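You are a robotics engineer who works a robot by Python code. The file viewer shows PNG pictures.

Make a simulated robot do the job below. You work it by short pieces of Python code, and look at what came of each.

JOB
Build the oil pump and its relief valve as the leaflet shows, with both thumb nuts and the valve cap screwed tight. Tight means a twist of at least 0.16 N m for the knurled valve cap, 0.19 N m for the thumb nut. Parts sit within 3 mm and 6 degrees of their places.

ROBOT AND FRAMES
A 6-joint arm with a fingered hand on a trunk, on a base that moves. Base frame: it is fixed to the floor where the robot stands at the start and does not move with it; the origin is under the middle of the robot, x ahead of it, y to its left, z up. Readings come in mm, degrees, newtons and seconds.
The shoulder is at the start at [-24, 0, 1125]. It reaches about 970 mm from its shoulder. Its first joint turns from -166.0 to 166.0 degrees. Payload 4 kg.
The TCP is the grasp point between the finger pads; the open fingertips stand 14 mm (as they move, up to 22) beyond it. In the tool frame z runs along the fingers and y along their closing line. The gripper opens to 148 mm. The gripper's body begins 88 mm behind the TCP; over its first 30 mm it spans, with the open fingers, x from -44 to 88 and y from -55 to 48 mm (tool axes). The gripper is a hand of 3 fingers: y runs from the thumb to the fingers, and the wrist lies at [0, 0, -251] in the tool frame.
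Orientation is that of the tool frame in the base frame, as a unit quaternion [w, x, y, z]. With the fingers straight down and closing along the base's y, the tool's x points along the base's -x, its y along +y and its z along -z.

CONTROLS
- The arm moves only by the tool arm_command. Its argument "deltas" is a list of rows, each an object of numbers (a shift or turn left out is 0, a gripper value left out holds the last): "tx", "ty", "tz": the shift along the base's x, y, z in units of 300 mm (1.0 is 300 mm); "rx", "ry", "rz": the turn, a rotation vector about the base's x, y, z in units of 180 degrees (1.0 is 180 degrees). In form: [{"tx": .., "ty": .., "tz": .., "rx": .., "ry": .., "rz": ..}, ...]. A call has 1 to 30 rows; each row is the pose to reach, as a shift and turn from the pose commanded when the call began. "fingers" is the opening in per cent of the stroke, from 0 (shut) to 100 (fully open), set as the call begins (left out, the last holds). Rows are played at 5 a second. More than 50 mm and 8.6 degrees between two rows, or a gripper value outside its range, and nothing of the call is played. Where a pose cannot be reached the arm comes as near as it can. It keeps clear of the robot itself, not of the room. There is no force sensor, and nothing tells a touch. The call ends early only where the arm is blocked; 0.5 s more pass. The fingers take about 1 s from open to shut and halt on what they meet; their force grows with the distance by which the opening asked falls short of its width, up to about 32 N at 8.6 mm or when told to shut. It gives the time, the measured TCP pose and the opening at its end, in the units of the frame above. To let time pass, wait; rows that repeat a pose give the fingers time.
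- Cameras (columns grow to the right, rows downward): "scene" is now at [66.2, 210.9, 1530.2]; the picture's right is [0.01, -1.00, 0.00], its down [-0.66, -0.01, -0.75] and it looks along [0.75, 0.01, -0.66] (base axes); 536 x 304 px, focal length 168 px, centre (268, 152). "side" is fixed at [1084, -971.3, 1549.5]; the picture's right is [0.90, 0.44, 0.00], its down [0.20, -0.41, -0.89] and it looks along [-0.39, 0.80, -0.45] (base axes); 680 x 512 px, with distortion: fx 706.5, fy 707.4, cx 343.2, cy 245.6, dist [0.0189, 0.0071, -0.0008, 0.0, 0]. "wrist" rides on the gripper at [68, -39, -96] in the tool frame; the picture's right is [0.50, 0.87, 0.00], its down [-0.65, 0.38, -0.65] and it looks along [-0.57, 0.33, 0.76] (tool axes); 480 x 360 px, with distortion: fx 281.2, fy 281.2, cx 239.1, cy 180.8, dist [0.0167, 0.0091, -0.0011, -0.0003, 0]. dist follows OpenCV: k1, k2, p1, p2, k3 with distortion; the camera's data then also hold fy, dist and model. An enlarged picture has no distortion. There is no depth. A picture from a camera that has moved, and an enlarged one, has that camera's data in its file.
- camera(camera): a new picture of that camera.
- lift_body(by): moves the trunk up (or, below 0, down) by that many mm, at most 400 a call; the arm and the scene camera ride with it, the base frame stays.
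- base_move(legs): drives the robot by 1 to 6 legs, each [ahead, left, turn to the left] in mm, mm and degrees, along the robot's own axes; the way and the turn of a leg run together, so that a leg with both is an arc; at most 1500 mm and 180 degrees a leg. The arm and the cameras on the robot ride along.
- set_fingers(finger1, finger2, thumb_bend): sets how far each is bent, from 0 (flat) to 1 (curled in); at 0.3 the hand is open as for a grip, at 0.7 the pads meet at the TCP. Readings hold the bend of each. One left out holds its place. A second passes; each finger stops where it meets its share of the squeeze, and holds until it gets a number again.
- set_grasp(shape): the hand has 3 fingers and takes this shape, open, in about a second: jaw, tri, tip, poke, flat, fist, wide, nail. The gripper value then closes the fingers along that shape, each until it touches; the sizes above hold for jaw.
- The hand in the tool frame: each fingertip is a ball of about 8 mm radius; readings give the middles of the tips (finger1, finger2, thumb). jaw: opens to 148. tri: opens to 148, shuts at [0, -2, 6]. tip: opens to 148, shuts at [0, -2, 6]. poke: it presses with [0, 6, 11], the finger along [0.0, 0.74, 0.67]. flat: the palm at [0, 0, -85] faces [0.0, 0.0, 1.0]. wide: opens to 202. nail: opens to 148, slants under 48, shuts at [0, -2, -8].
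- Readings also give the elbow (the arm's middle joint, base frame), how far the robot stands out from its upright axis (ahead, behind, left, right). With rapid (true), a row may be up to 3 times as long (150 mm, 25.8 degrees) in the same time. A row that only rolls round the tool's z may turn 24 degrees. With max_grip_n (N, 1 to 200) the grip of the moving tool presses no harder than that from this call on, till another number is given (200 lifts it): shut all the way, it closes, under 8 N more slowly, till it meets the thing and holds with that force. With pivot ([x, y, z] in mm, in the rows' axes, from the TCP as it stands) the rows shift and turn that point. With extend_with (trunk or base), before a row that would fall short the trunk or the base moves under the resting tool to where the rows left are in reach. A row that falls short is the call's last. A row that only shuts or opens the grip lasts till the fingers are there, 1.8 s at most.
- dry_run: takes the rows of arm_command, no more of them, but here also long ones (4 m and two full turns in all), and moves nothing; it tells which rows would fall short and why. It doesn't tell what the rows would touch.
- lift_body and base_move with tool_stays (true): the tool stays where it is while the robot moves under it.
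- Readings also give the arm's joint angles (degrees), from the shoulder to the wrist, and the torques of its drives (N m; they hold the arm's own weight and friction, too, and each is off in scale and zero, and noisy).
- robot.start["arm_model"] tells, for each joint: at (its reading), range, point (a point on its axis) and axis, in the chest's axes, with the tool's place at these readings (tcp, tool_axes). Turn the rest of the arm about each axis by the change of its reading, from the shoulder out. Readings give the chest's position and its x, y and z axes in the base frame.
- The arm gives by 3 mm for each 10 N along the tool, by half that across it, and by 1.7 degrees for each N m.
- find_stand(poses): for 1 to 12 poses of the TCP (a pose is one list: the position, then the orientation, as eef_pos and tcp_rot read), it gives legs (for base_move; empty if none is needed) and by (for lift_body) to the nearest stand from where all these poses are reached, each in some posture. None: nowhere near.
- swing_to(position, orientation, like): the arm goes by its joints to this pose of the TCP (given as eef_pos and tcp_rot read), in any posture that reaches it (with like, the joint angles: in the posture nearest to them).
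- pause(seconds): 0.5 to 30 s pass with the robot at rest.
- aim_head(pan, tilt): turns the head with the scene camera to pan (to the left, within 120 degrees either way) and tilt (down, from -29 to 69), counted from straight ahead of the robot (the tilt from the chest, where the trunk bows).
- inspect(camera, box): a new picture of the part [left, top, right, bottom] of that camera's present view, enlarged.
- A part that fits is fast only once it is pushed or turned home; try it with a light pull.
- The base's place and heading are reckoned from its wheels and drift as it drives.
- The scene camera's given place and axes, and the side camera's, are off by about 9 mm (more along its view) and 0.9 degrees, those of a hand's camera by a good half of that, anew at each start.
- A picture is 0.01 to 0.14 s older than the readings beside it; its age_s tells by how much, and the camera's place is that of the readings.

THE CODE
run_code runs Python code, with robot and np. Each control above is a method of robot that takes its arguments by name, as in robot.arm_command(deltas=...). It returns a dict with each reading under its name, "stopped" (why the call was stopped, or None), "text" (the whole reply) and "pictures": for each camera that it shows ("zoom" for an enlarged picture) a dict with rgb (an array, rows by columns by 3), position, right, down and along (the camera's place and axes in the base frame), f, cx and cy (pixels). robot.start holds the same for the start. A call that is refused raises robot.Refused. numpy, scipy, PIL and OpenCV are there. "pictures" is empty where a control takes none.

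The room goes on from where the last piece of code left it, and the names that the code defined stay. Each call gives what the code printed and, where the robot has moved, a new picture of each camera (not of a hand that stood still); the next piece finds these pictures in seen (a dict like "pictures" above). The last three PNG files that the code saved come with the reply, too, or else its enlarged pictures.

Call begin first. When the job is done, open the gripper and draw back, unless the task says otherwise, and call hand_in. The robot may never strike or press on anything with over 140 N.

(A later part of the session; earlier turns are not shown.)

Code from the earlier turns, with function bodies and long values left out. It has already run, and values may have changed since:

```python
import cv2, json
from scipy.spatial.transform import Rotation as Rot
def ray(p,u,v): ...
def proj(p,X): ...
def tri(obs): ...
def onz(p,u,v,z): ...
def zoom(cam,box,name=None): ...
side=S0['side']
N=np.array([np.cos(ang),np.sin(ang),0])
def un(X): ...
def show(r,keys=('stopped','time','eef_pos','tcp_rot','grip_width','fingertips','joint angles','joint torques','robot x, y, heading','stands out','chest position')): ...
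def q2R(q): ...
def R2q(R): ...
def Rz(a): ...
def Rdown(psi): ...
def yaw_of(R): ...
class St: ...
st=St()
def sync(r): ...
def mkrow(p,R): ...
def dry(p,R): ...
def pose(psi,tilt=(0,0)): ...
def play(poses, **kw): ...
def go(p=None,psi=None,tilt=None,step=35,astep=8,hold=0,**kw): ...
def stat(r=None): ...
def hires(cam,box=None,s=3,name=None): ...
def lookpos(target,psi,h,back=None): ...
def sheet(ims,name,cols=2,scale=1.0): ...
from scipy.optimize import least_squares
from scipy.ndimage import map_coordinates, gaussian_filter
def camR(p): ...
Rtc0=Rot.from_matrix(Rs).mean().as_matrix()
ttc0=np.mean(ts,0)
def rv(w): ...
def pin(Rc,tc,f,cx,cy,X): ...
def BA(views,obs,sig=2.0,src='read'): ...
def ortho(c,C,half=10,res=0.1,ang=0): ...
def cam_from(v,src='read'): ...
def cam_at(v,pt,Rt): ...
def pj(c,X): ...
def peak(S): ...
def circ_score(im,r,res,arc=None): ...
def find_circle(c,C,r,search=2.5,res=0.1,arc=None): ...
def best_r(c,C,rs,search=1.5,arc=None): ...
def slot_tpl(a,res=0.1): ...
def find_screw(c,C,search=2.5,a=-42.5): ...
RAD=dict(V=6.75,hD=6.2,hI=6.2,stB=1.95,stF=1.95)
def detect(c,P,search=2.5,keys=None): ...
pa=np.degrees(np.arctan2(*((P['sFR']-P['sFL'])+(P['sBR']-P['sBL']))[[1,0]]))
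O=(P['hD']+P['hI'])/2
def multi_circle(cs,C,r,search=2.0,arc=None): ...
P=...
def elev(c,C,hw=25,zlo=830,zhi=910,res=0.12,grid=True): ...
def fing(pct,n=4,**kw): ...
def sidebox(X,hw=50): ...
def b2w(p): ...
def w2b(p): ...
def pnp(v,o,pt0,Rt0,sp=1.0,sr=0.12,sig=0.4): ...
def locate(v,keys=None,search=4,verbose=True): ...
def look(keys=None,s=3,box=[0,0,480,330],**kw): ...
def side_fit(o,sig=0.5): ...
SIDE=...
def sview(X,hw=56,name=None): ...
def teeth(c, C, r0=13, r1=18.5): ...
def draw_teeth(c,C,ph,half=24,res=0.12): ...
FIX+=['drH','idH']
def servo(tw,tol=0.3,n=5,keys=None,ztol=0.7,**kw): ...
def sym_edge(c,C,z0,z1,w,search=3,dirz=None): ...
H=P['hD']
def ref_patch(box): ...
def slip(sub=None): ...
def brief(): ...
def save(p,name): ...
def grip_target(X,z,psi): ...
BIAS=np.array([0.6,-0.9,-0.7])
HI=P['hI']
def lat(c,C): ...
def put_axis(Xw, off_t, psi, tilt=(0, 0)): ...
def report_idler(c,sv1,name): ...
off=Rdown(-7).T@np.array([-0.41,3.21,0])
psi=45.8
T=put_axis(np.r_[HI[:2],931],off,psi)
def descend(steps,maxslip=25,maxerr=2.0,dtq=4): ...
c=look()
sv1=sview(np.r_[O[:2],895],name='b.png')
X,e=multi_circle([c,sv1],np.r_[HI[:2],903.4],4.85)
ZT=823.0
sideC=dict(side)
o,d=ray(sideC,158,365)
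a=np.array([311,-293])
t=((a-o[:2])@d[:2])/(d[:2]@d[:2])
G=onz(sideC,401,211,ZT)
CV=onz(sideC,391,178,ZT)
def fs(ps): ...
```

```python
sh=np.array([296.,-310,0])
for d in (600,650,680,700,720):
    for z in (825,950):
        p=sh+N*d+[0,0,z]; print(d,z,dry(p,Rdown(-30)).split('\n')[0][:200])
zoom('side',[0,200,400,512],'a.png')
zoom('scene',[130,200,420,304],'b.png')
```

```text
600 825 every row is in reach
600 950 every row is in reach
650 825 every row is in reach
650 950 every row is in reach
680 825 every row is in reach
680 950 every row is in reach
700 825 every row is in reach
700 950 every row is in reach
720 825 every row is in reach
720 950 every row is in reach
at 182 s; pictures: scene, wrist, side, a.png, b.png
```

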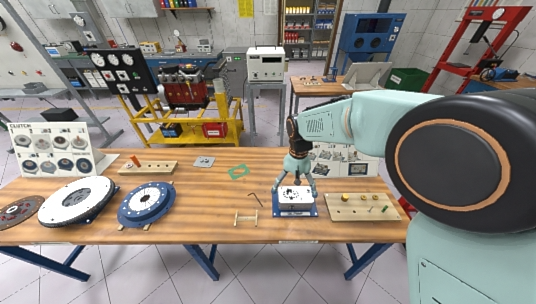

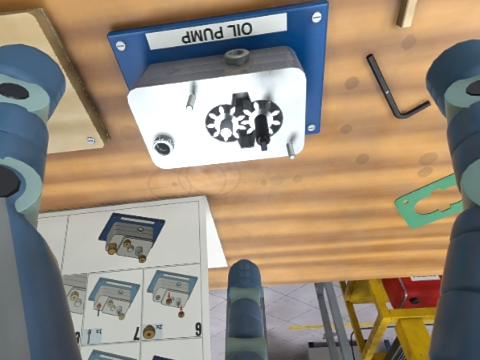

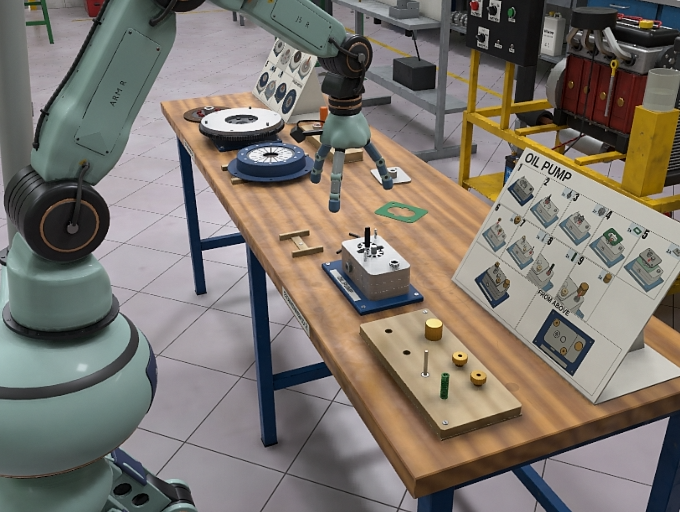

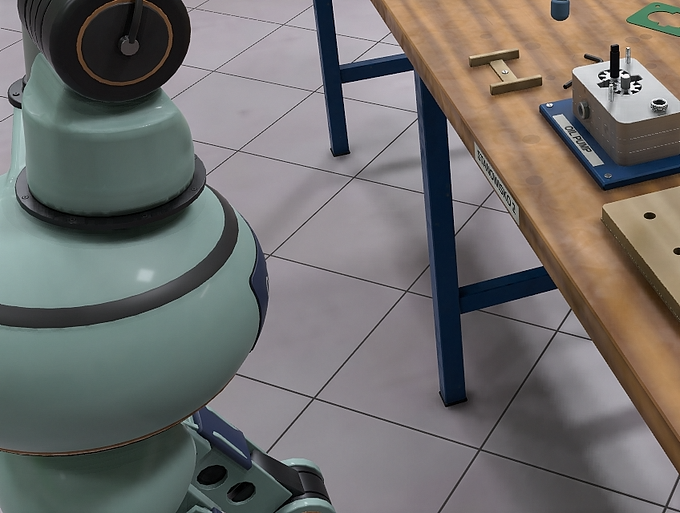

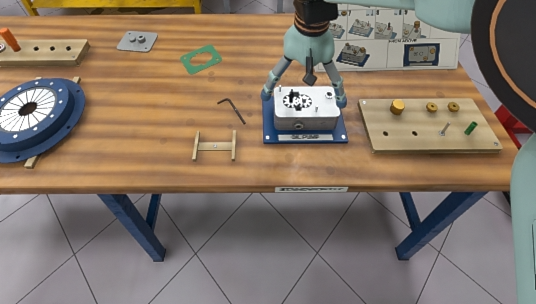

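```python
def resync(r):
    old=(st.psi,)
    sync(r); psi=yaw_of(st.R); st.psi=psi+360*round((old[0]-psi)/360)
    st.tilt=np.degrees(Rot.from_matrix(st.R@Rdown(st.psi).T).as_rotvec())[:2]
r=robot.base_move(legs=[[0,370,0],[170,0,0]]); show(r); resync(r); print(st.psi,st.tilt)
zoom('side',[0,150,400,450],'a.png')
```

```text
stopped : None
time : 187.7
eef_pos : [402.1, 521.3, 1028.2]
tcp_rot : [0.0, -0.09, 0.996, -0.002]
grip_width : 148.0
fingertips : [[71.5, 41.1, 6.3], [-70.7, 40.7, 5.9], [0.1, -82.1, 6.4]]
joint angles : [-14.9, 20.9, 0.0, 95.0, -2.3, 56.9, -37.4]
joint torques : [-0.49, -17.62, 0.14, -6.35, 0.09, 0.04, -0.01]
robot x, y, heading : [167.9, 85.1, 47.1]
stands out : [572.0, 278.0, 334.0, 260.0]
chest position : [129.8, 44.2, 1129.1]
10.326613628747086 [-0.23 -0.02]
at 188 s; pictures: scene, wrist, side, a.png
```

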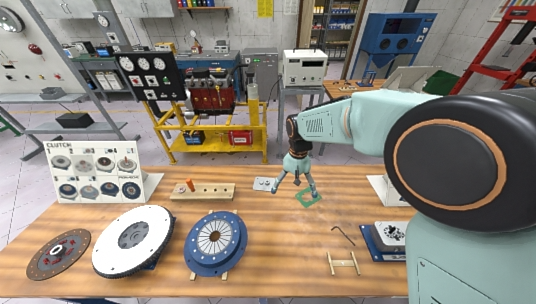

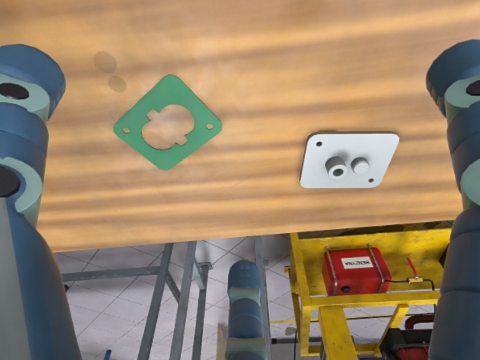

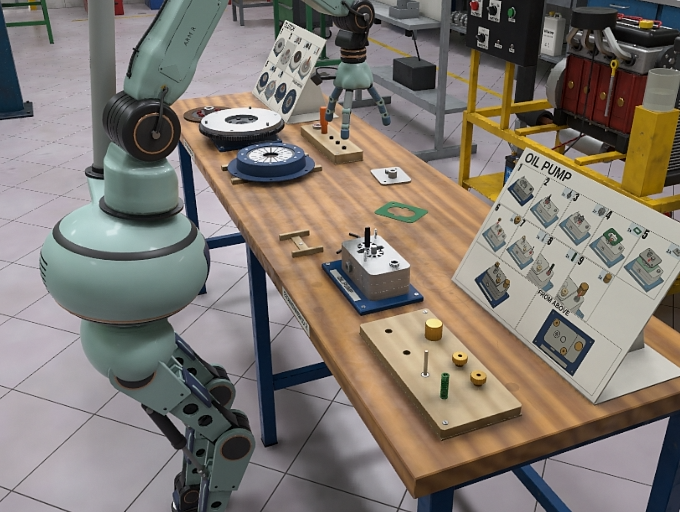

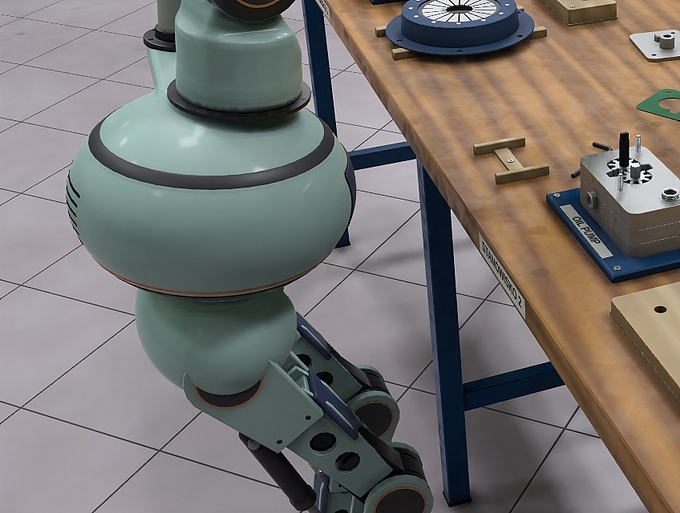

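```python
def register(vs,search=14):
    res=[]
    for v in vs:
        Rb=camR(v)@Rtc0.T; pb=(np.array(v['read']['eef_pos'])+(v['position']-Rb@ttc0))/2
        Rt0=Rz(st.Wy)@Rb; pt0=b2w(pb); c=cam_at(v,pt0,Rt0)
        o=detect(c,P,search,[k for k in FIX if k[0] in 'st' and k not in RAD]); print(list(o))
        c,e,sd=pnp(v,o,pt0,Rt0,sp=20,sr=1.0)
        for s in (2,1):
            o=detect(c,P,s,FIX); c,e,sd=pnp(v,o,pt0,Rt0,sp=20,sr=1.0)
        pt,Rt=c['tool']; w=np.degrees(Rot.from_matrix(Rt@Rb.T).as_rotvec())
        print('world',pt,'base',pb,'rot',w,{k:round(float(x),1) for k,x in e.items()}); res.append((pt,pb,w[2],v['cmd'][0]))
    st.Wy=float(np.mean([a[2] for a in res])); st.Wt=np.mean([a[0]-Rz(st.Wy)@a[1] for a in res],0)
    bias=np.mean([a[0]-b2w(a[3]) for a in res],0)
    print('Wy',st.Wy,'Wt',st.Wt,'bias',bias,[ (a[0]-b2w(a[1])).round(1).tolist() for a in res]); return bias
def gow(pw=None,psi=None,**kw):
    return go(None if pw is None else w2b(np.array(pw,float)-BIAS),None if psi is None else psi-st.Wy,**kw)
FIX+=['idT']
vs=[]
for psi,hh in [(-20,100),(-70,90),(-130,100)]:
    go(lookpos(np.r_[O[:2],890],psi,hh),psi=psi,tilt=(0,0),hold=1); stat(); vs.append(hires('wrist',[0,0,480,330],3))
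BIAS=register(vs)
```

```text
t 190.4 cmd [516.46 164.86 990.  ] psi -20.0 err [-1.16  0.44  0.5 ] rot [ 0.19 -0.27 -0.04] w 148.0 
   j [33.3, 7.0, 0.0, 126.3, 6.7, 40.2, -61.4] tq [0.44, -12.09, -0.12, -4.95, -0.05, -0.07, 0.02] 
   tips [[71.5, 41.1, 6.3], [-70.7, 40.7, 5.9], [0.1, -82.1, 6.4]]
t 192.3 cmd [538.73 217.52 980.  ] psi -70.0 err [-0.23  1.48 -0.6 ] rot [ 0.03 -0.16 -0.05] w 148.0 
   j [26.5, 12.6, 0.0, 119.3, 5.1, 41.3, -3.0] tq [1.26, -14.24, -0.04, -5.08, 0.11, -0.04, 0.0] 
   tips [[71.5, 41.1, 6.3], [-70.7, 40.7, 5.9], [0.1, -82.1, 6.4]]
t 194.4 cmd [599.11 247.52 990.  ] psi -130.0 err [ 0.99 -0.12  1.8 ] rot [-0.15  0.06 -0.1 ] w 148.0 
   j [25.9, 19.7, 0.0, 105.1, 4.2, 48.4, 58.5] tq [1.0, -16.64, 0.13, -5.92, 0.07, 0.07, 0.02] 
   tips [[71.5, 41.1, 6.3], [-70.7, 40.7, 5.9], [0.1, -82.1, 6.4]]
['sBL', 'sFL', 'sFR', 'tBL']
world [510.57 164.6  991.  ] base [514.46 165.74 990.24] rot [0.01 0.06 0.04] {'sBL': 0.1, 'sFL': 0.0, 'sFR': 0.1, 'tBL': 0.1, 'stB': 0.0, 'stF': 0.1, 'V': 0.1, 'cap': 0.0, 'idT': 0.1}
['sBL', 'sFL', 'tBL']
world [534.46 218.23 980.52] base [538.14 218.91 979.93] rot [0.05 0.   0.05] {'sBL': 0.0, 'sFL': 0.0, 'tBL': 0.1, 'stB': 0.0, 'V': 0.1}
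['sBL', 'sBR', 'sFL', 'tBL']
world [596.62 246.27 991.5 ] base [599.19 247.13 991.76] rot [ 0.09 -0.22 -0.16] {'sBL': 0.4, 'sBR': 0.2, 'sFL': 0.5, 'tBL': 0.2, 'stB': 0.1, 'stF': 0.3, 'V': 0.1, 'cap': 0.2, 'idT': 0.3}
Wy -0.02333092142698771 Wt [-3.47 -0.67  0.36] bias [-0.84  0.63  0.64] [[-0.5, -0.3, 0.4], [-0.3, 0.2, 0.2], [0.8, 0.0, -0.6]]
at 194 s; pictures: scene, wrist, side, 942_zoom.png, 943_zoom.png, 944_zoom.png
```

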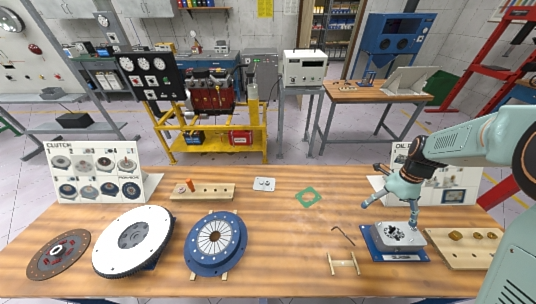

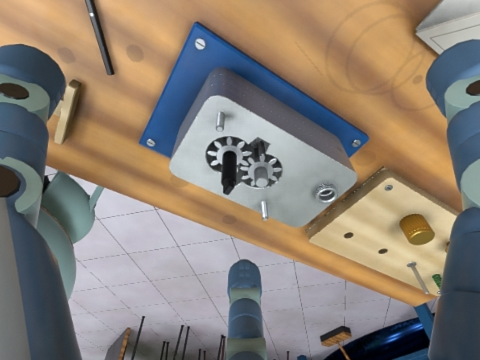

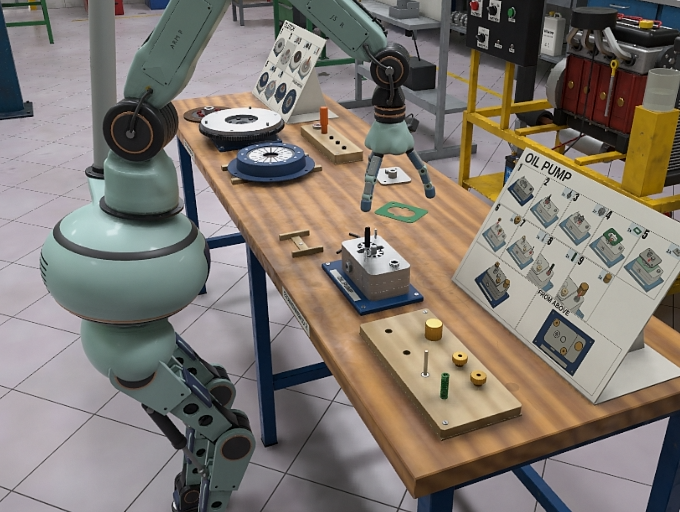

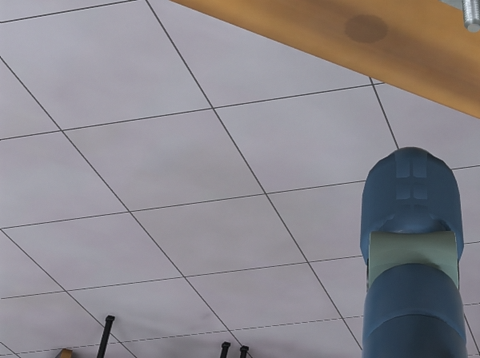

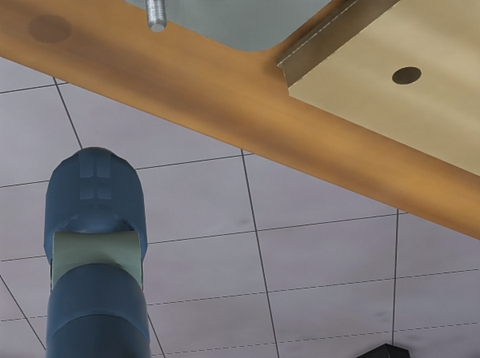

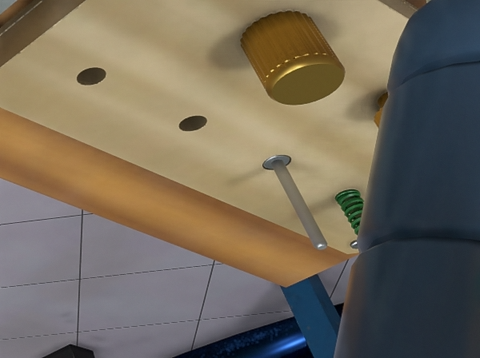

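```python
def cam_read(v):
    Rb=camR(v)@Rtc0.T; pb=(np.array(v['read']['eef_pos'])+(v['position']-Rb@ttc0))/2
    return cam_at(v,b2w(pb),Rz(st.Wy)@Rb)
gv=[];cv_=[]
gow(np.r_[G[:2],990],psi=-130)
for psi,hh in [(-130,70),(-50,70),(20,70),(90,70)]:
    gow(lookpos(G,psi,hh),psi=psi,hold=1); stat(); gv.append(cam_read(hires('wrist',[60,0,420,270],3)))
for psi,hh in [(90,90),(20,90),(-50,90)]:
    gow(lookpos(CV,psi,hh),psi=psi,hold=1); stat(); cv_.append(cam_read(hires('wrist',[60,0,420,270],3)))
g1=sview(G,45); g2=sview(CV,45,'c.png')
sheet([ortho(c,G+[0,0,1],75,0.3) for c in gv+[g1]],'a.png',3)
sheet([ortho(c,CV+[0,0,7],75,0.3) for c in cv_+[g2]],'b.png',2)
```

```text
t 198.0 cmd [540.81 556.89 891.99] psi -130.0 err [0.99 1.41 1.81] rot [-0.21 -0.1   0.14] w 148.0 
   j [-4.7, 46.4, 0.0, 71.6, -1.0, 54.5, 92.0] tq [-0.07, -24.59, 0.18, -6.03, 0.1, -0.06, -0.01] 
   tips [[71.5, 41.1, 6.3], [-70.7, 40.7, 5.9], [0.1, -82.1, 6.4]]
t 200.6 cmd [490.45 527.79 891.99] psi -50.0 err [-0.95 -0.69  0.91] rot [ 0.32 -0.4   0.07] w 148.0 
   j [-6.8, 38.6, 0.0, 88.0, -1.5, 45.3, 14.6] tq [0.02, -21.84, 0.16, -5.76, 0.12, 0.1, 0.02] 
   tips [[71.5, 41.1, 6.3], [-70.7, 40.7, 5.9], [0.1, -82.1, 6.4]]
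t 202.7 cmd [503.9  477.65 891.99] psi 20.0 err [-0.    1.35  0.61] rot [ 0.15 -0.21  0.13] w 148.0 
   j [-2.6, 35.3, 0.0, 95.0, -0.5, 42.0, -60.2] tq [-0.47, -20.41, 0.07, -5.44, -0.05, 0.12, 0.03] 
   tips [[71.5, 41.1, 6.3], [-70.7, 40.7, 5.9], [0.1, -82.1, 6.4]]
t 205.1 cmd [555.61 473.15 891.99] psi 90.0 err [0.49 0.75 0.11] rot [-0.08  0.4   0.06] w 148.0 
   j [1.9, 39.3, 0.0, 86.6, 0.7, 46.7, -135.5] tq [-0.09, -21.83, 0.11, -6.1, -0.06, 0.09, 0.07] 
   tips [[71.5, 41.1, 6.3], [-70.7, 40.7, 5.9], [0.1, -82.1, 6.4]]
t 206.6 cmd [462.6  651.38 911.99] psi 90.0 err [-2.   -1.28  1.71] rot [-0.16  0.32 -0.1 ] w 148.0 
   j [-15.3, 51.1, 0.0, 59.0, -2.0, 62.9, -116.8] tq [-1.04, -24.65, 0.08, -6.63, 0.05, -0.03, 0.05] 
   tips [[71.5, 41.1, 6.3], [-70.7, 40.7, 5.9], [0.1, -82.1, 6.4]]
t 208.8 cmd [391.   657.62 911.99] psi 20.0 err [-0.1  -0.12  0.91] rot [ 0.04 -0.23  0.01] w 148.0 
   j [-21.3, 46.8, 0.0, 68.3, -3.5, 57.6, -40.0] tq [-0.68, -23.62, 0.13, -6.67, 0.11, 0.13, 0.03] 
   tips [[71.5, 41.1, 6.3], [-70.7, 40.7, 5.9], [0.1, -82.1, 6.4]]
t 211.0 cmd [372.37 727.03 911.99] psi -50.0 err [-0.17 -1.43  0.21] rot [-0.3  -0.11 -0.18] w 148.0 
   j [-25.0, 59.3, 0.0, 43.2, -3.6, 70.9, 33.0] tq [-1.62, -27.08, 0.15, -6.56, 0.02, -0.07, 0.02] 
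   tips [[71.5, 41.1, 6.3], [-70.7, 40.7, 5.9], [0.1, -82.1, 6.4]]
at 211 s; pictures: scene, wrist, side, c.png, a.png, b.png
```

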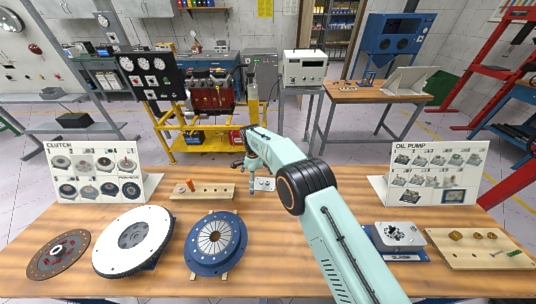

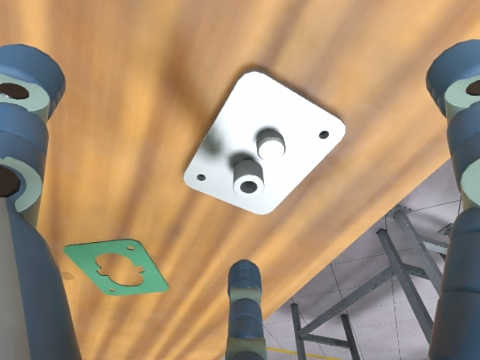

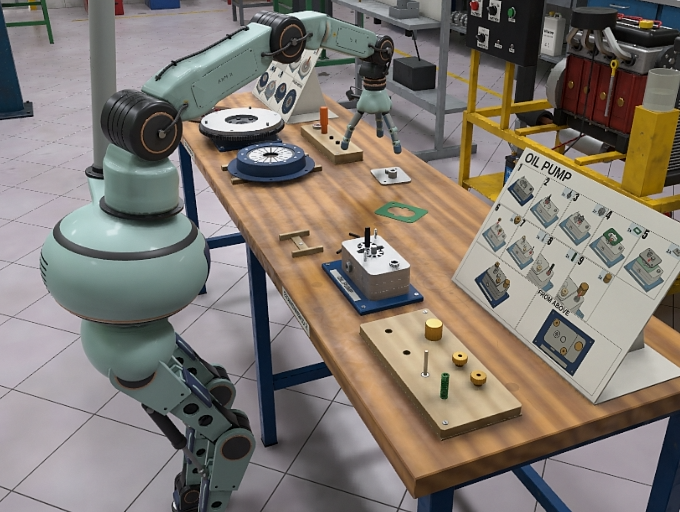

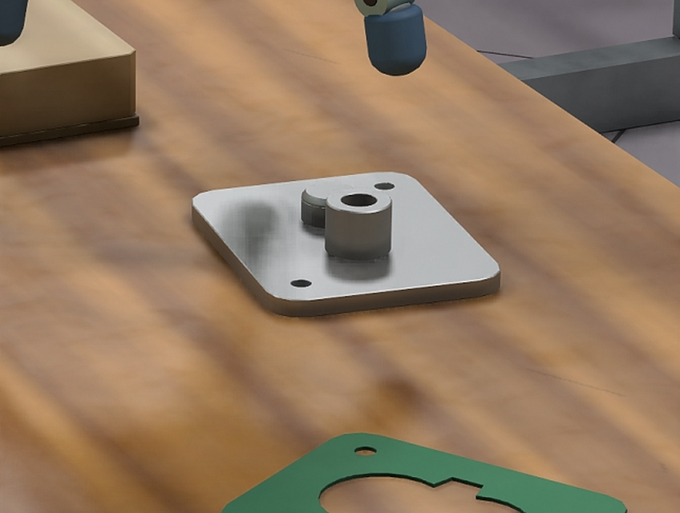

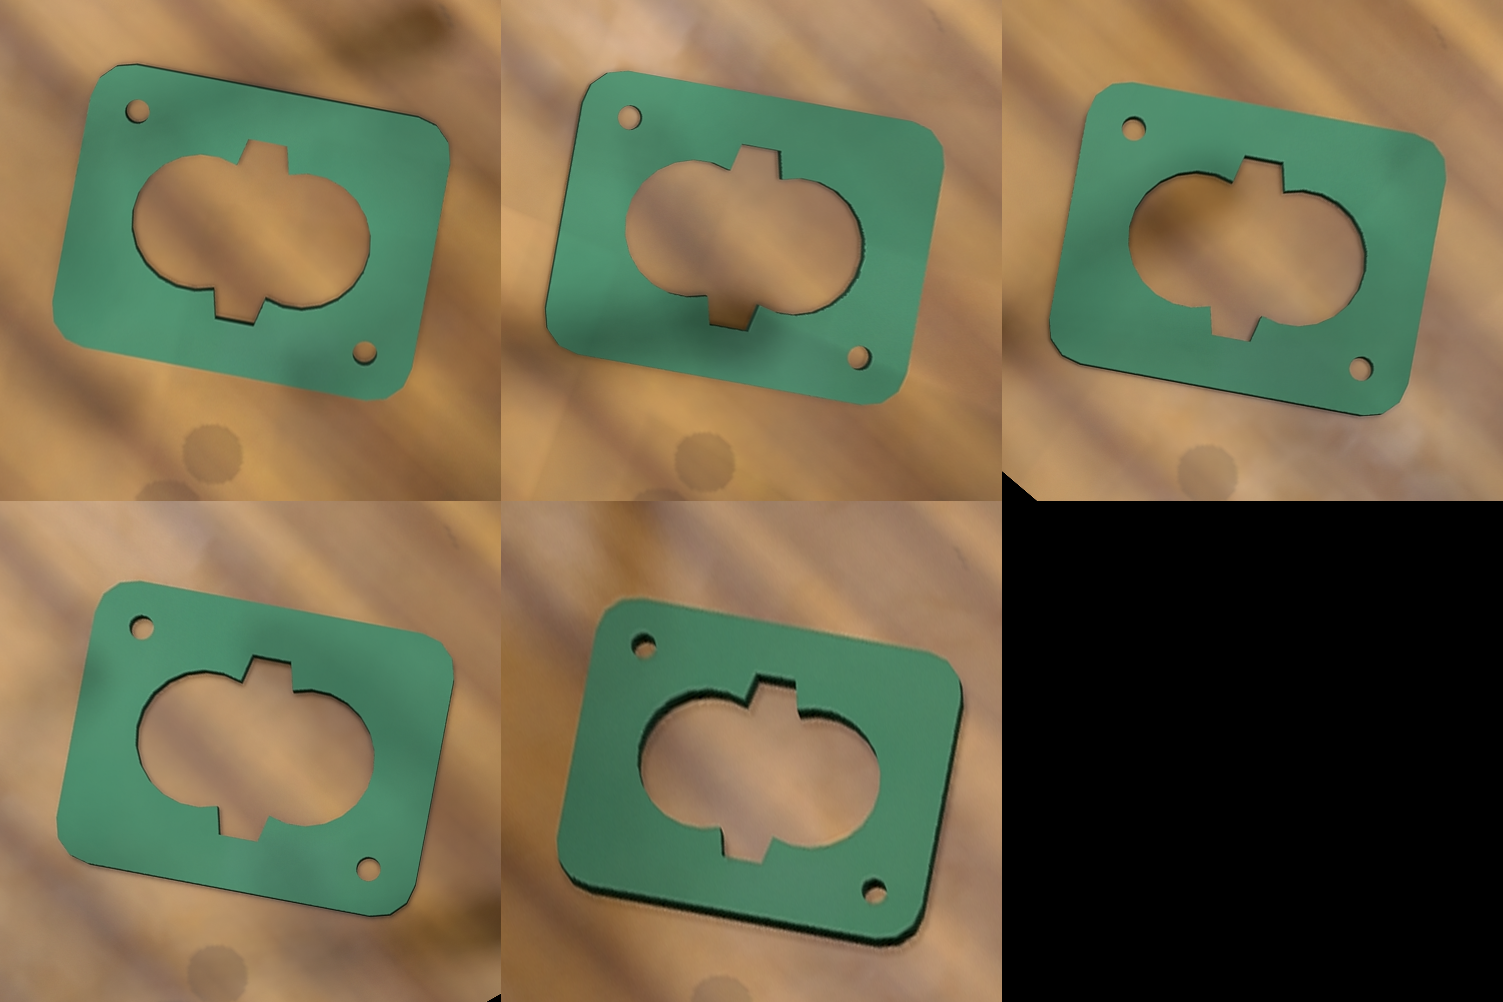

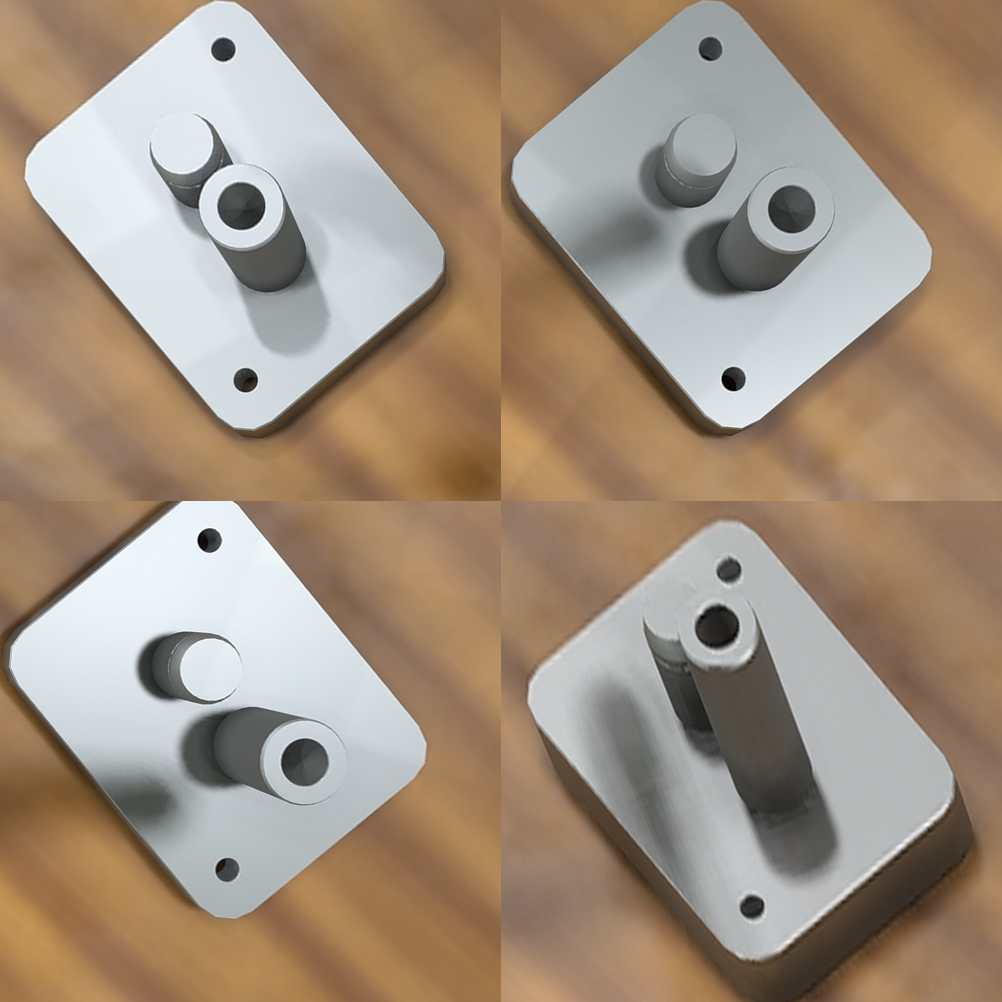

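```python
def o2w(C,half,res,px,py): return np.array([C[0]-half+px*res,C[1]+half-py*res,C[2]])
gcl=[[(138,111),(365,352)],[(129,117),(359,357)],[(132,128),(359,369)],[(142,127),(369,368)],[(143,145),(374,390)]]
def refine(cs,X,r,it=2,search=2.0):
    for i in range(it):
        X,e=multi_circle(cs,X,r,search)
    return X,e
GH=[]
for j in range(2):
    X,e=tri([(c,*pj(c,o2w(G+[0,0,1],75,0.3,*g[j]))) for c,g in zip(gv,gcl)])
    print(best_r(gv[0],X,np.arange(3.2,4.2,0.1)))
    X,e=refine(gv,X,3.7); print(X,e); GH.append(X)
    print('with side',refine(gv+[g1],X,3.7,search=3))
GC=(GH[0]+GH[1])/2; ga=np.degrees(np.arctan2(*(GH[1]-GH[0])[[1,0]]))-np.degrees(np.arctan2(-29.92,40.88)); print(GC,ga,np.linalg.norm(GH[1]-GH[0]))
ccl=[dict(h1=(223,49),h2=(245,380),bI=(182,141),bD=(241,206)),dict(h1=(209,48),h2=(232,379),bI=(203,144),bD=(289,209)),dict(h1=(209,39),h2=(227,369),bI=(212,167),bD=(304,261))]
CP={}
for k,rr in dict(h1=3.6,h2=3.6,bI=8.3,bD=6.3).items():
    X,e=tri([(c,*pj(c,o2w(CV+[0,0,7],75,0.3,*g[k]))) for c,g in zip(cv_,ccl)])
    print(k,best_r(cv_[1],X,np.arange(rr-0.5,rr+0.6,0.1)))
    X,e=refine(cv_,X,rr); print(k,X,e); CP[k]=X
im=ortho(gv[2],GC,62,0.125,ga).copy()
for v in range(-60,61,10):
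    x=int((v+62)/0.125); cv2.line(im,(x,0),(x,15),(255,0,0),1); cv2.putText(im,str(v),(x-10,28),0,0.4,(255,0,0)); cv2.line(im,(0,x),(15,x),(255,0,0),1); cv2.putText(im,str(-v),(18,x+4),0,0.4,(255,0,0))
save(im,'a.png')
sheet([elev(g2,CP['bD'],40,810,860,0.1),elev(g1,GC+[0,-44,0],40,810,830,0.1)],'b.png',1)
```

```text
[(3.2, 4.48), (3.3, 5.11), (3.4, 5.45), (3.5, 5.24), (3.6, 5.28), (3.7, 5.57), (3.8, 5.38), (3.9, 4.76), (4.0, 3.88), (4.1, 3.13)]
[494.14 551.96 820.68] [0.32 0.06 0.41 0.29]
with side (array([494.01, 551.9 , 820.53]), array([0.25, 0.25, 0.37, 0.45, 0.57]))
[(3.2, 4.56), (3.3, 4.71), (3.4, 4.57), (3.5, 4.28), (3.6, 4.55), (3.7, 4.75), (3.8, 4.71), (3.9, 4.33), (4.0, 3.76), (4.1, 3.16)]
[563.75 478.15 821.  ] [0.31 0.51 0.38 0.05]
with side (array([563.64, 478.02, 820.76]), array([0.18, 0.76, 0.27, 0.22, 0.82]))
[528.94 515.06 820.84] -10.474699281926107 101.46081605283536
h1 [(3.1, 3.78), (3.2, 3.91), (3.3, 4.19), (3.4, 5.21), (3.5, 6.08), (3.6, 6.52), (3.7, 6.46), (3.8, 5.87), (3.9, 4.82), (4.0, 4.28), (4.1, 3.84)]
h1 [417.13 769.34 826.45] [0.33 0.57 0.37]
h2 [(3.1, 4.3), (3.2, 4.58), (3.3, 4.86), (3.4, 5.49), (3.5, 7.01), (3.6, 8.47), (3.7, 9.08), (3.8, 8.75), (3.9, 7.52), (4.0, 5.81), (4.1, 5.12)]
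h2 [423.77 668.31 825.83] [0.34 0.24 0.53]
bI [(7.8, 1.93), (7.9, 1.97), (8.0, 2.0), (8.1, 2.06), (8.2, 2.1), (8.3, 2.16), (8.4, 2.23), (8.5, 2.34), (8.6, 2.6), (8.7, 2.83), (8.8, 3.42)]
bI [410.7  730.56 836.97] [0.58 0.25 0.63]
bD [(5.8, 3.43), (5.9, 3.7), (6.0, 3.97), (6.1, 4.32), (6.2, 4.74), (6.3, 5.69), (6.4, 6.72), (6.5, 7.22), (6.6, 7.04), (6.7, 6.23), (6.8, 5.17)]
bD [430.64 706.72 844.94] [0.36 0.27 0.4 ]
at 211 s; pictures: a.png, b.png
```

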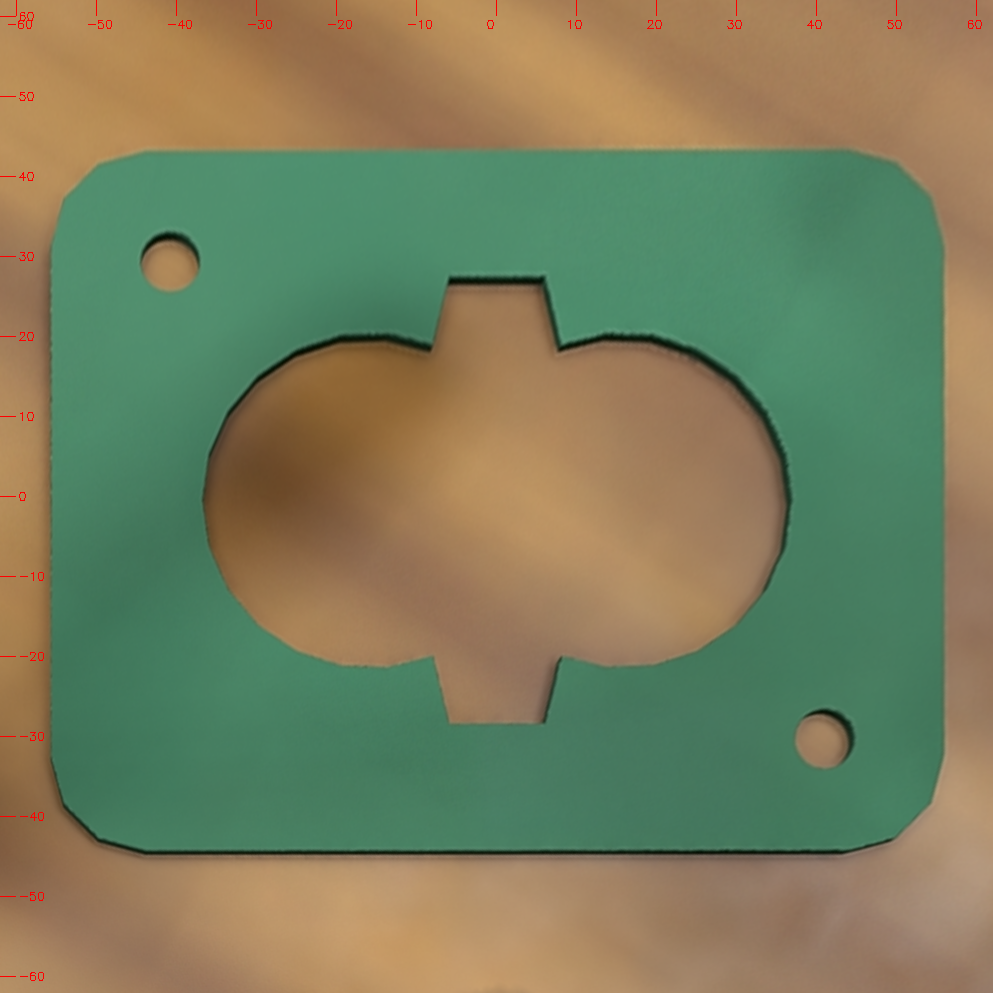

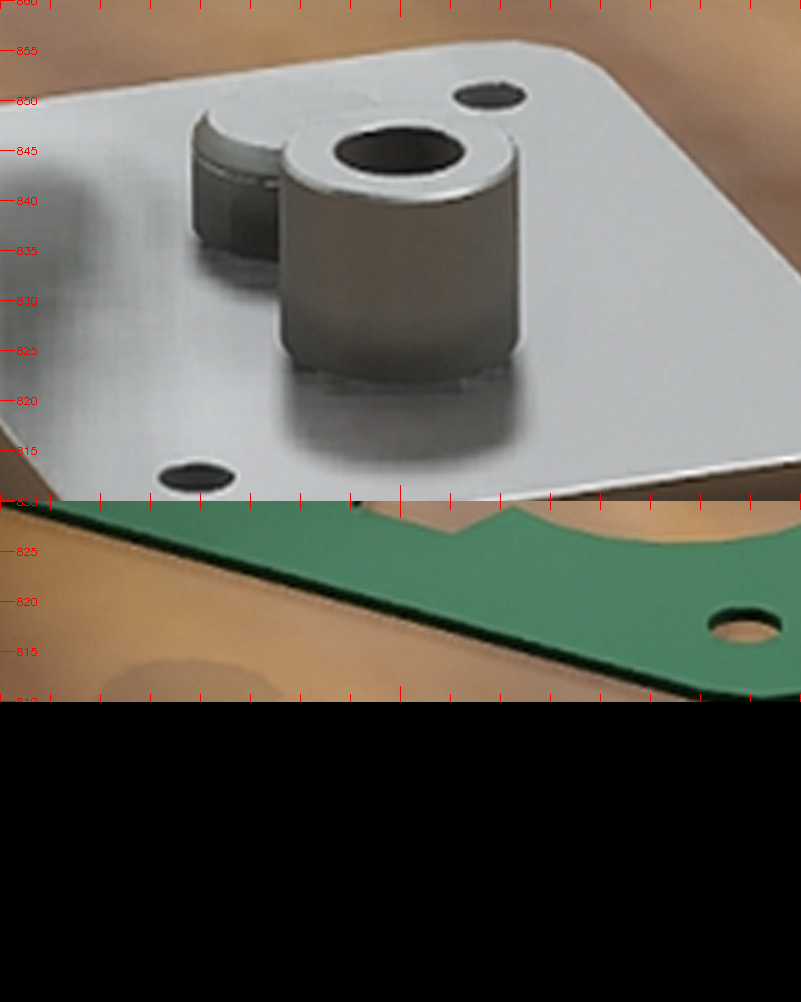

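```python
F=np.array([500.,390,0])
gow(np.r_[CV[:2]-[20,20],960],psi=-37)
gow(F+[0,0,900],psi=-7)
r=robot.set_grasp(shape='nail'); st.r=r
fing(28); gow(F+[0,0,845],hold=1); stat()
s1=sview(F+[0,0,860],45,'a.png')
save(elev(s1,F,70,810,900,0.12),'b.png')
hires('wrist',[0,60,480,360],2,'c.png');
```

```text
t 219.5 cmd [504.14 390.25 843.99] psi -7.0 err [0.46 0.75 1.91] rot [ 0.22 -0.13 -0.13] w 40.7 
   j [4.5, 34.3, 0.0, 108.9, 1.5, 29.1, -41.7] tq [0.56, -19.8, 0.4, -3.99, 0.06, -0.04, -0.02] 
   tips [[25.1, 14.1, -7.8], [-25.3, 14.0, -8.1], [-0.5, -28.6, -7.4]]
at 220 s; pictures: scene, wrist, side, a.png, b.png, c.png
```

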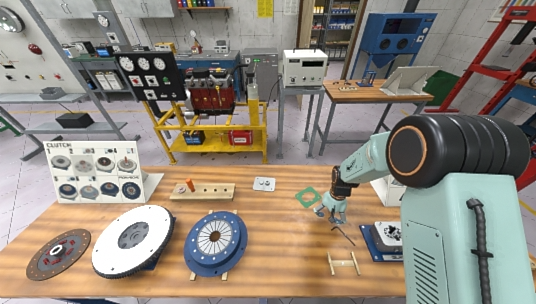

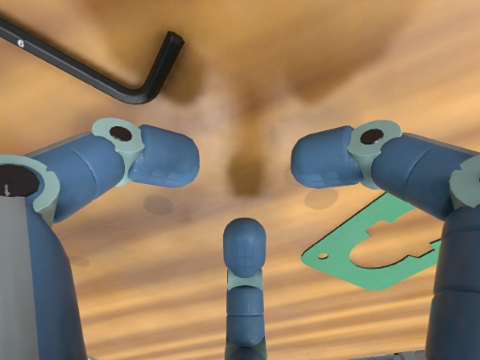

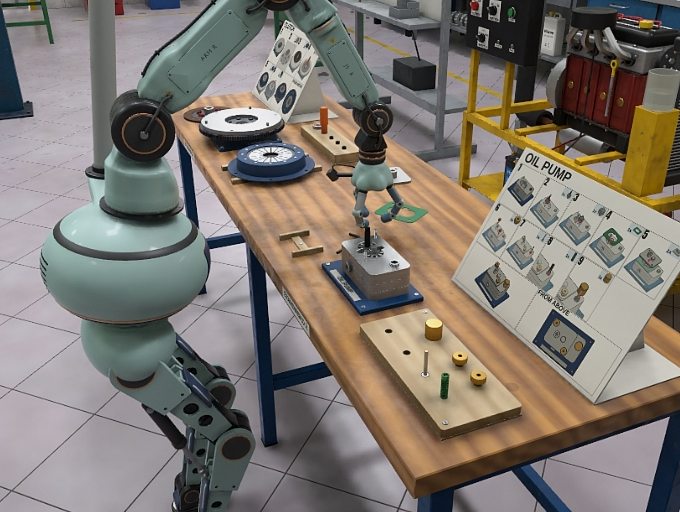

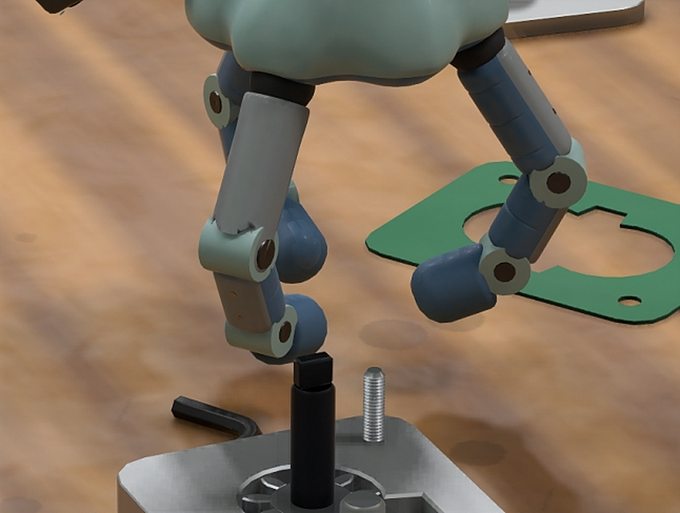

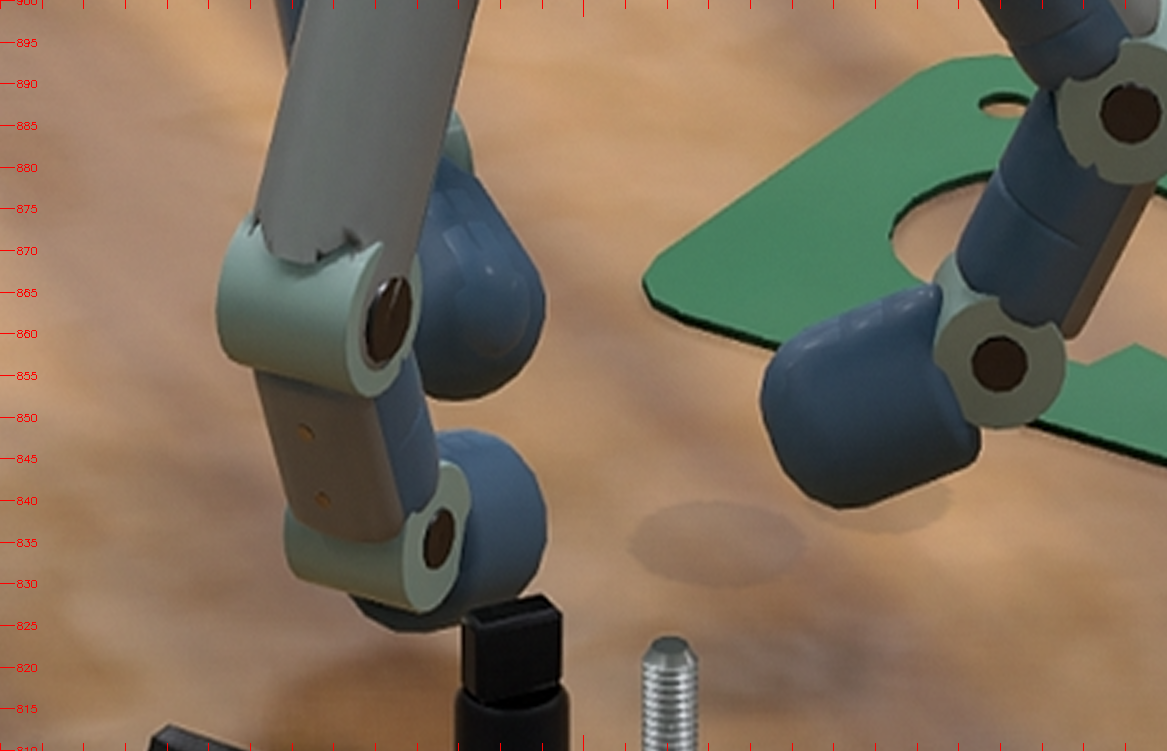

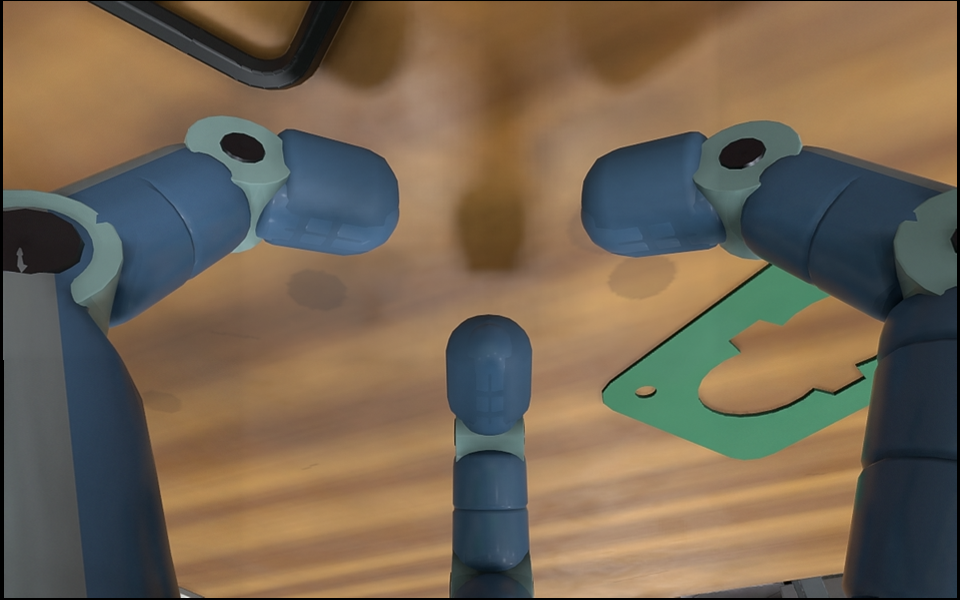

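```python
P['g1'],P['g2']=GH; RAD['g1']=RAD['g2']=3.7
def gw(x,y,z=0): return GC+Rz(ga)@np.array([x,y,0])+[0,0,z]
T=gw(0,-25.5); psi=ga
gow(F+[0,0,880]); fing(30)
gow(np.r_[T[:2],880],psi=psi); gow(np.r_[T[:2],836],step=8,hold=1); stat()
# outline model of the gasket (top face), with outward normals
def gasket_model():
    pts=[];nr=[]
    for s in (-1,1):
        for x in np.arange(-42,43,3): pts.append((x,s*43.85)); nr.append((0,s))
        for y in np.arange(-30,31,3): pts.append((s*55.85,y)); nr.append((s,0))
        for a in np.radians(np.arange(-105,106,7.5)): pts.append((s*(15.84+20.7*np.cos(a)),20.7*np.sin(a))); nr.append((-s*np.cos(a),-np.sin(a)))
        for a in np.radians(np.arange(0,360,30)): pts.append((s*40.88+3.7*np.cos(a),-s*29.92+3.7*np.sin(a))); nr.append((-np.cos(a),-np.sin(a)))
    return np.c_[np.array(pts),np.zeros(len(pts))],np.c_[np.array(nr,float),np.zeros(len(pts))]
GM,GN=gasket_model()
def green(im):
    im=im.astype(np.float32); R_,G_,B_=im[...,0],im[...,1],im[...,2]
    return ((G_>R_*1.2)&(G_>B_*1.08)&(G_>45)).astype(np.float32)
def fit_gasket(cs,R,t,searches=(6,3,1.5,1),fix=None):
    Ms=[cv2.GaussianBlur(green(c['rgb']),(0,0),0.8) for c in cs]
    for S in searches:
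        ob=[]
        for c,M in zip(cs,Ms):
            d=np.arange(-S-1,S+1.01,0.1); X=GM@R.T+t; Nw=GN@R.T
            Q=(X[:,None]+Nw[:,None]*d[None,:,None]); uv=pj(c,Q.reshape(-1,3))
            v=map_coordinates(M,[uv[:,1],uv[:,0]],order=1,cval=np.nan).reshape(len(X),-1)
            sel=[];pix=[]
            for i in range(len(X)):
                if np.isnan(v[i]).any(): continue
                j=np.where((v[i,:-1]>=0.5)&(v[i,1:]<0.5))[0]
                if len(j)!=1 or v[i,0]<0.9 or v[i,-1]>0.1: continue
                j=j[0]; dd=d[j]+0.1*(v[i,j]-0.5)/(v[i,j]-v[i,j+1]); sel.append(i); pix.append(X[i]+Nw[i]*dd-c['position'])
            ob.append((c,np.array(sel,int),np.array(pix).reshape(-1,3)))
        def f(x):
            Rn=rv(x[:3])@R; tn=t+x[3:]; n=Rn[:,2]; res=[]
            for c,sel,dirs in ob:
                if len(sel)==0: continue
                Y=c['position']+dirs*(((tn-c['position'])@n)/(dirs@n))[:,None]
                res.append((((Y-tn)@Rn-GM[sel])*GN[sel]).sum(1))
            if fix is not None: res.append(np.degrees(x[:2])*30)
            return np.concatenate(res+[x[:3]*0.1,x[3:]*0.002])
        s=least_squares(f,np.zeros(6),loss='cauchy',f_scale=max(0.2,S/6),x_scale=[0.01]*3+[1]*3); R=rv(s.x[:3])@R; t=t+s.x[3:]
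    e=np.abs(s.fun); print('gasket n',[len(o[1]) for o in ob],'med',np.median(e).round(2),'t',t,'yaw %.2f'%np.degrees(np.arctan2(R[1,0],R[0,0])),'normal',np.degrees(R[:2,2]))
    return R,t
def overlay(c,R,t,M=None):
    im=c['rgb'].copy()
    for u,v in pj(c,(GM if M is None else M)@R.T+t): cv2.circle(im,(int(round(u)),int(round(v))),2,(255,0,0),-1)
    return im
for cc in gv: fit_gasket([cc],Rz(ga),GC)
c=cam_read(hires('wrist',[0,0,480,360],3)); Rg,tg=fit_gasket([c],Rz(ga),GC)
print('TCP in gasket frame',Rg.T@(c['tool'][0]-tg))
save(overlay(c,Rg,tg),'a.png'); sview(T,45,'b.png');
```

```text
t 223.9 cmd [528.41 490.24 834.99] psi -10.5 err [-1.21  0.86  1.71] rot [0.   0.   0.24] w 42.8 
   j [-1.4, 44.0, 0.0, 88.4, -0.3, 40.1, -31.2] tq [-0.08, -22.6, 0.21, -4.89, -0.04, -0.03, 0.09] 
   tips [[26.0, 14.8, -8.4], [-25.8, 15.1, -8.5], [0.0, -29.5, -8.1]]
gasket n [182] med 0.05 t [528.74 515.4  820.94] yaw -10.52 normal [0.08 0.27]
gasket n [182] med 0.06 t [528.46 515.36 821.5 ] yaw -10.08 normal [-0.16 -0.17]
gasket n [182] med 0.05 t [529.01 514.65 820.51] yaw -10.46 normal [-0.09 -0.01]
gasket n [182] med 0.04 t [529.18 514.83 821.16] yaw -10.62 normal [-0.13 -0.01]
gasket n [130] med 0.03 t [528.16 514.78 820.21] yaw -10.65 normal [-0.01 -0.08]
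TCP in gasket frame [  0.63 -24.73  16.37]
at 224 s; pictures: scene, wrist, side, a.png, b.png
```

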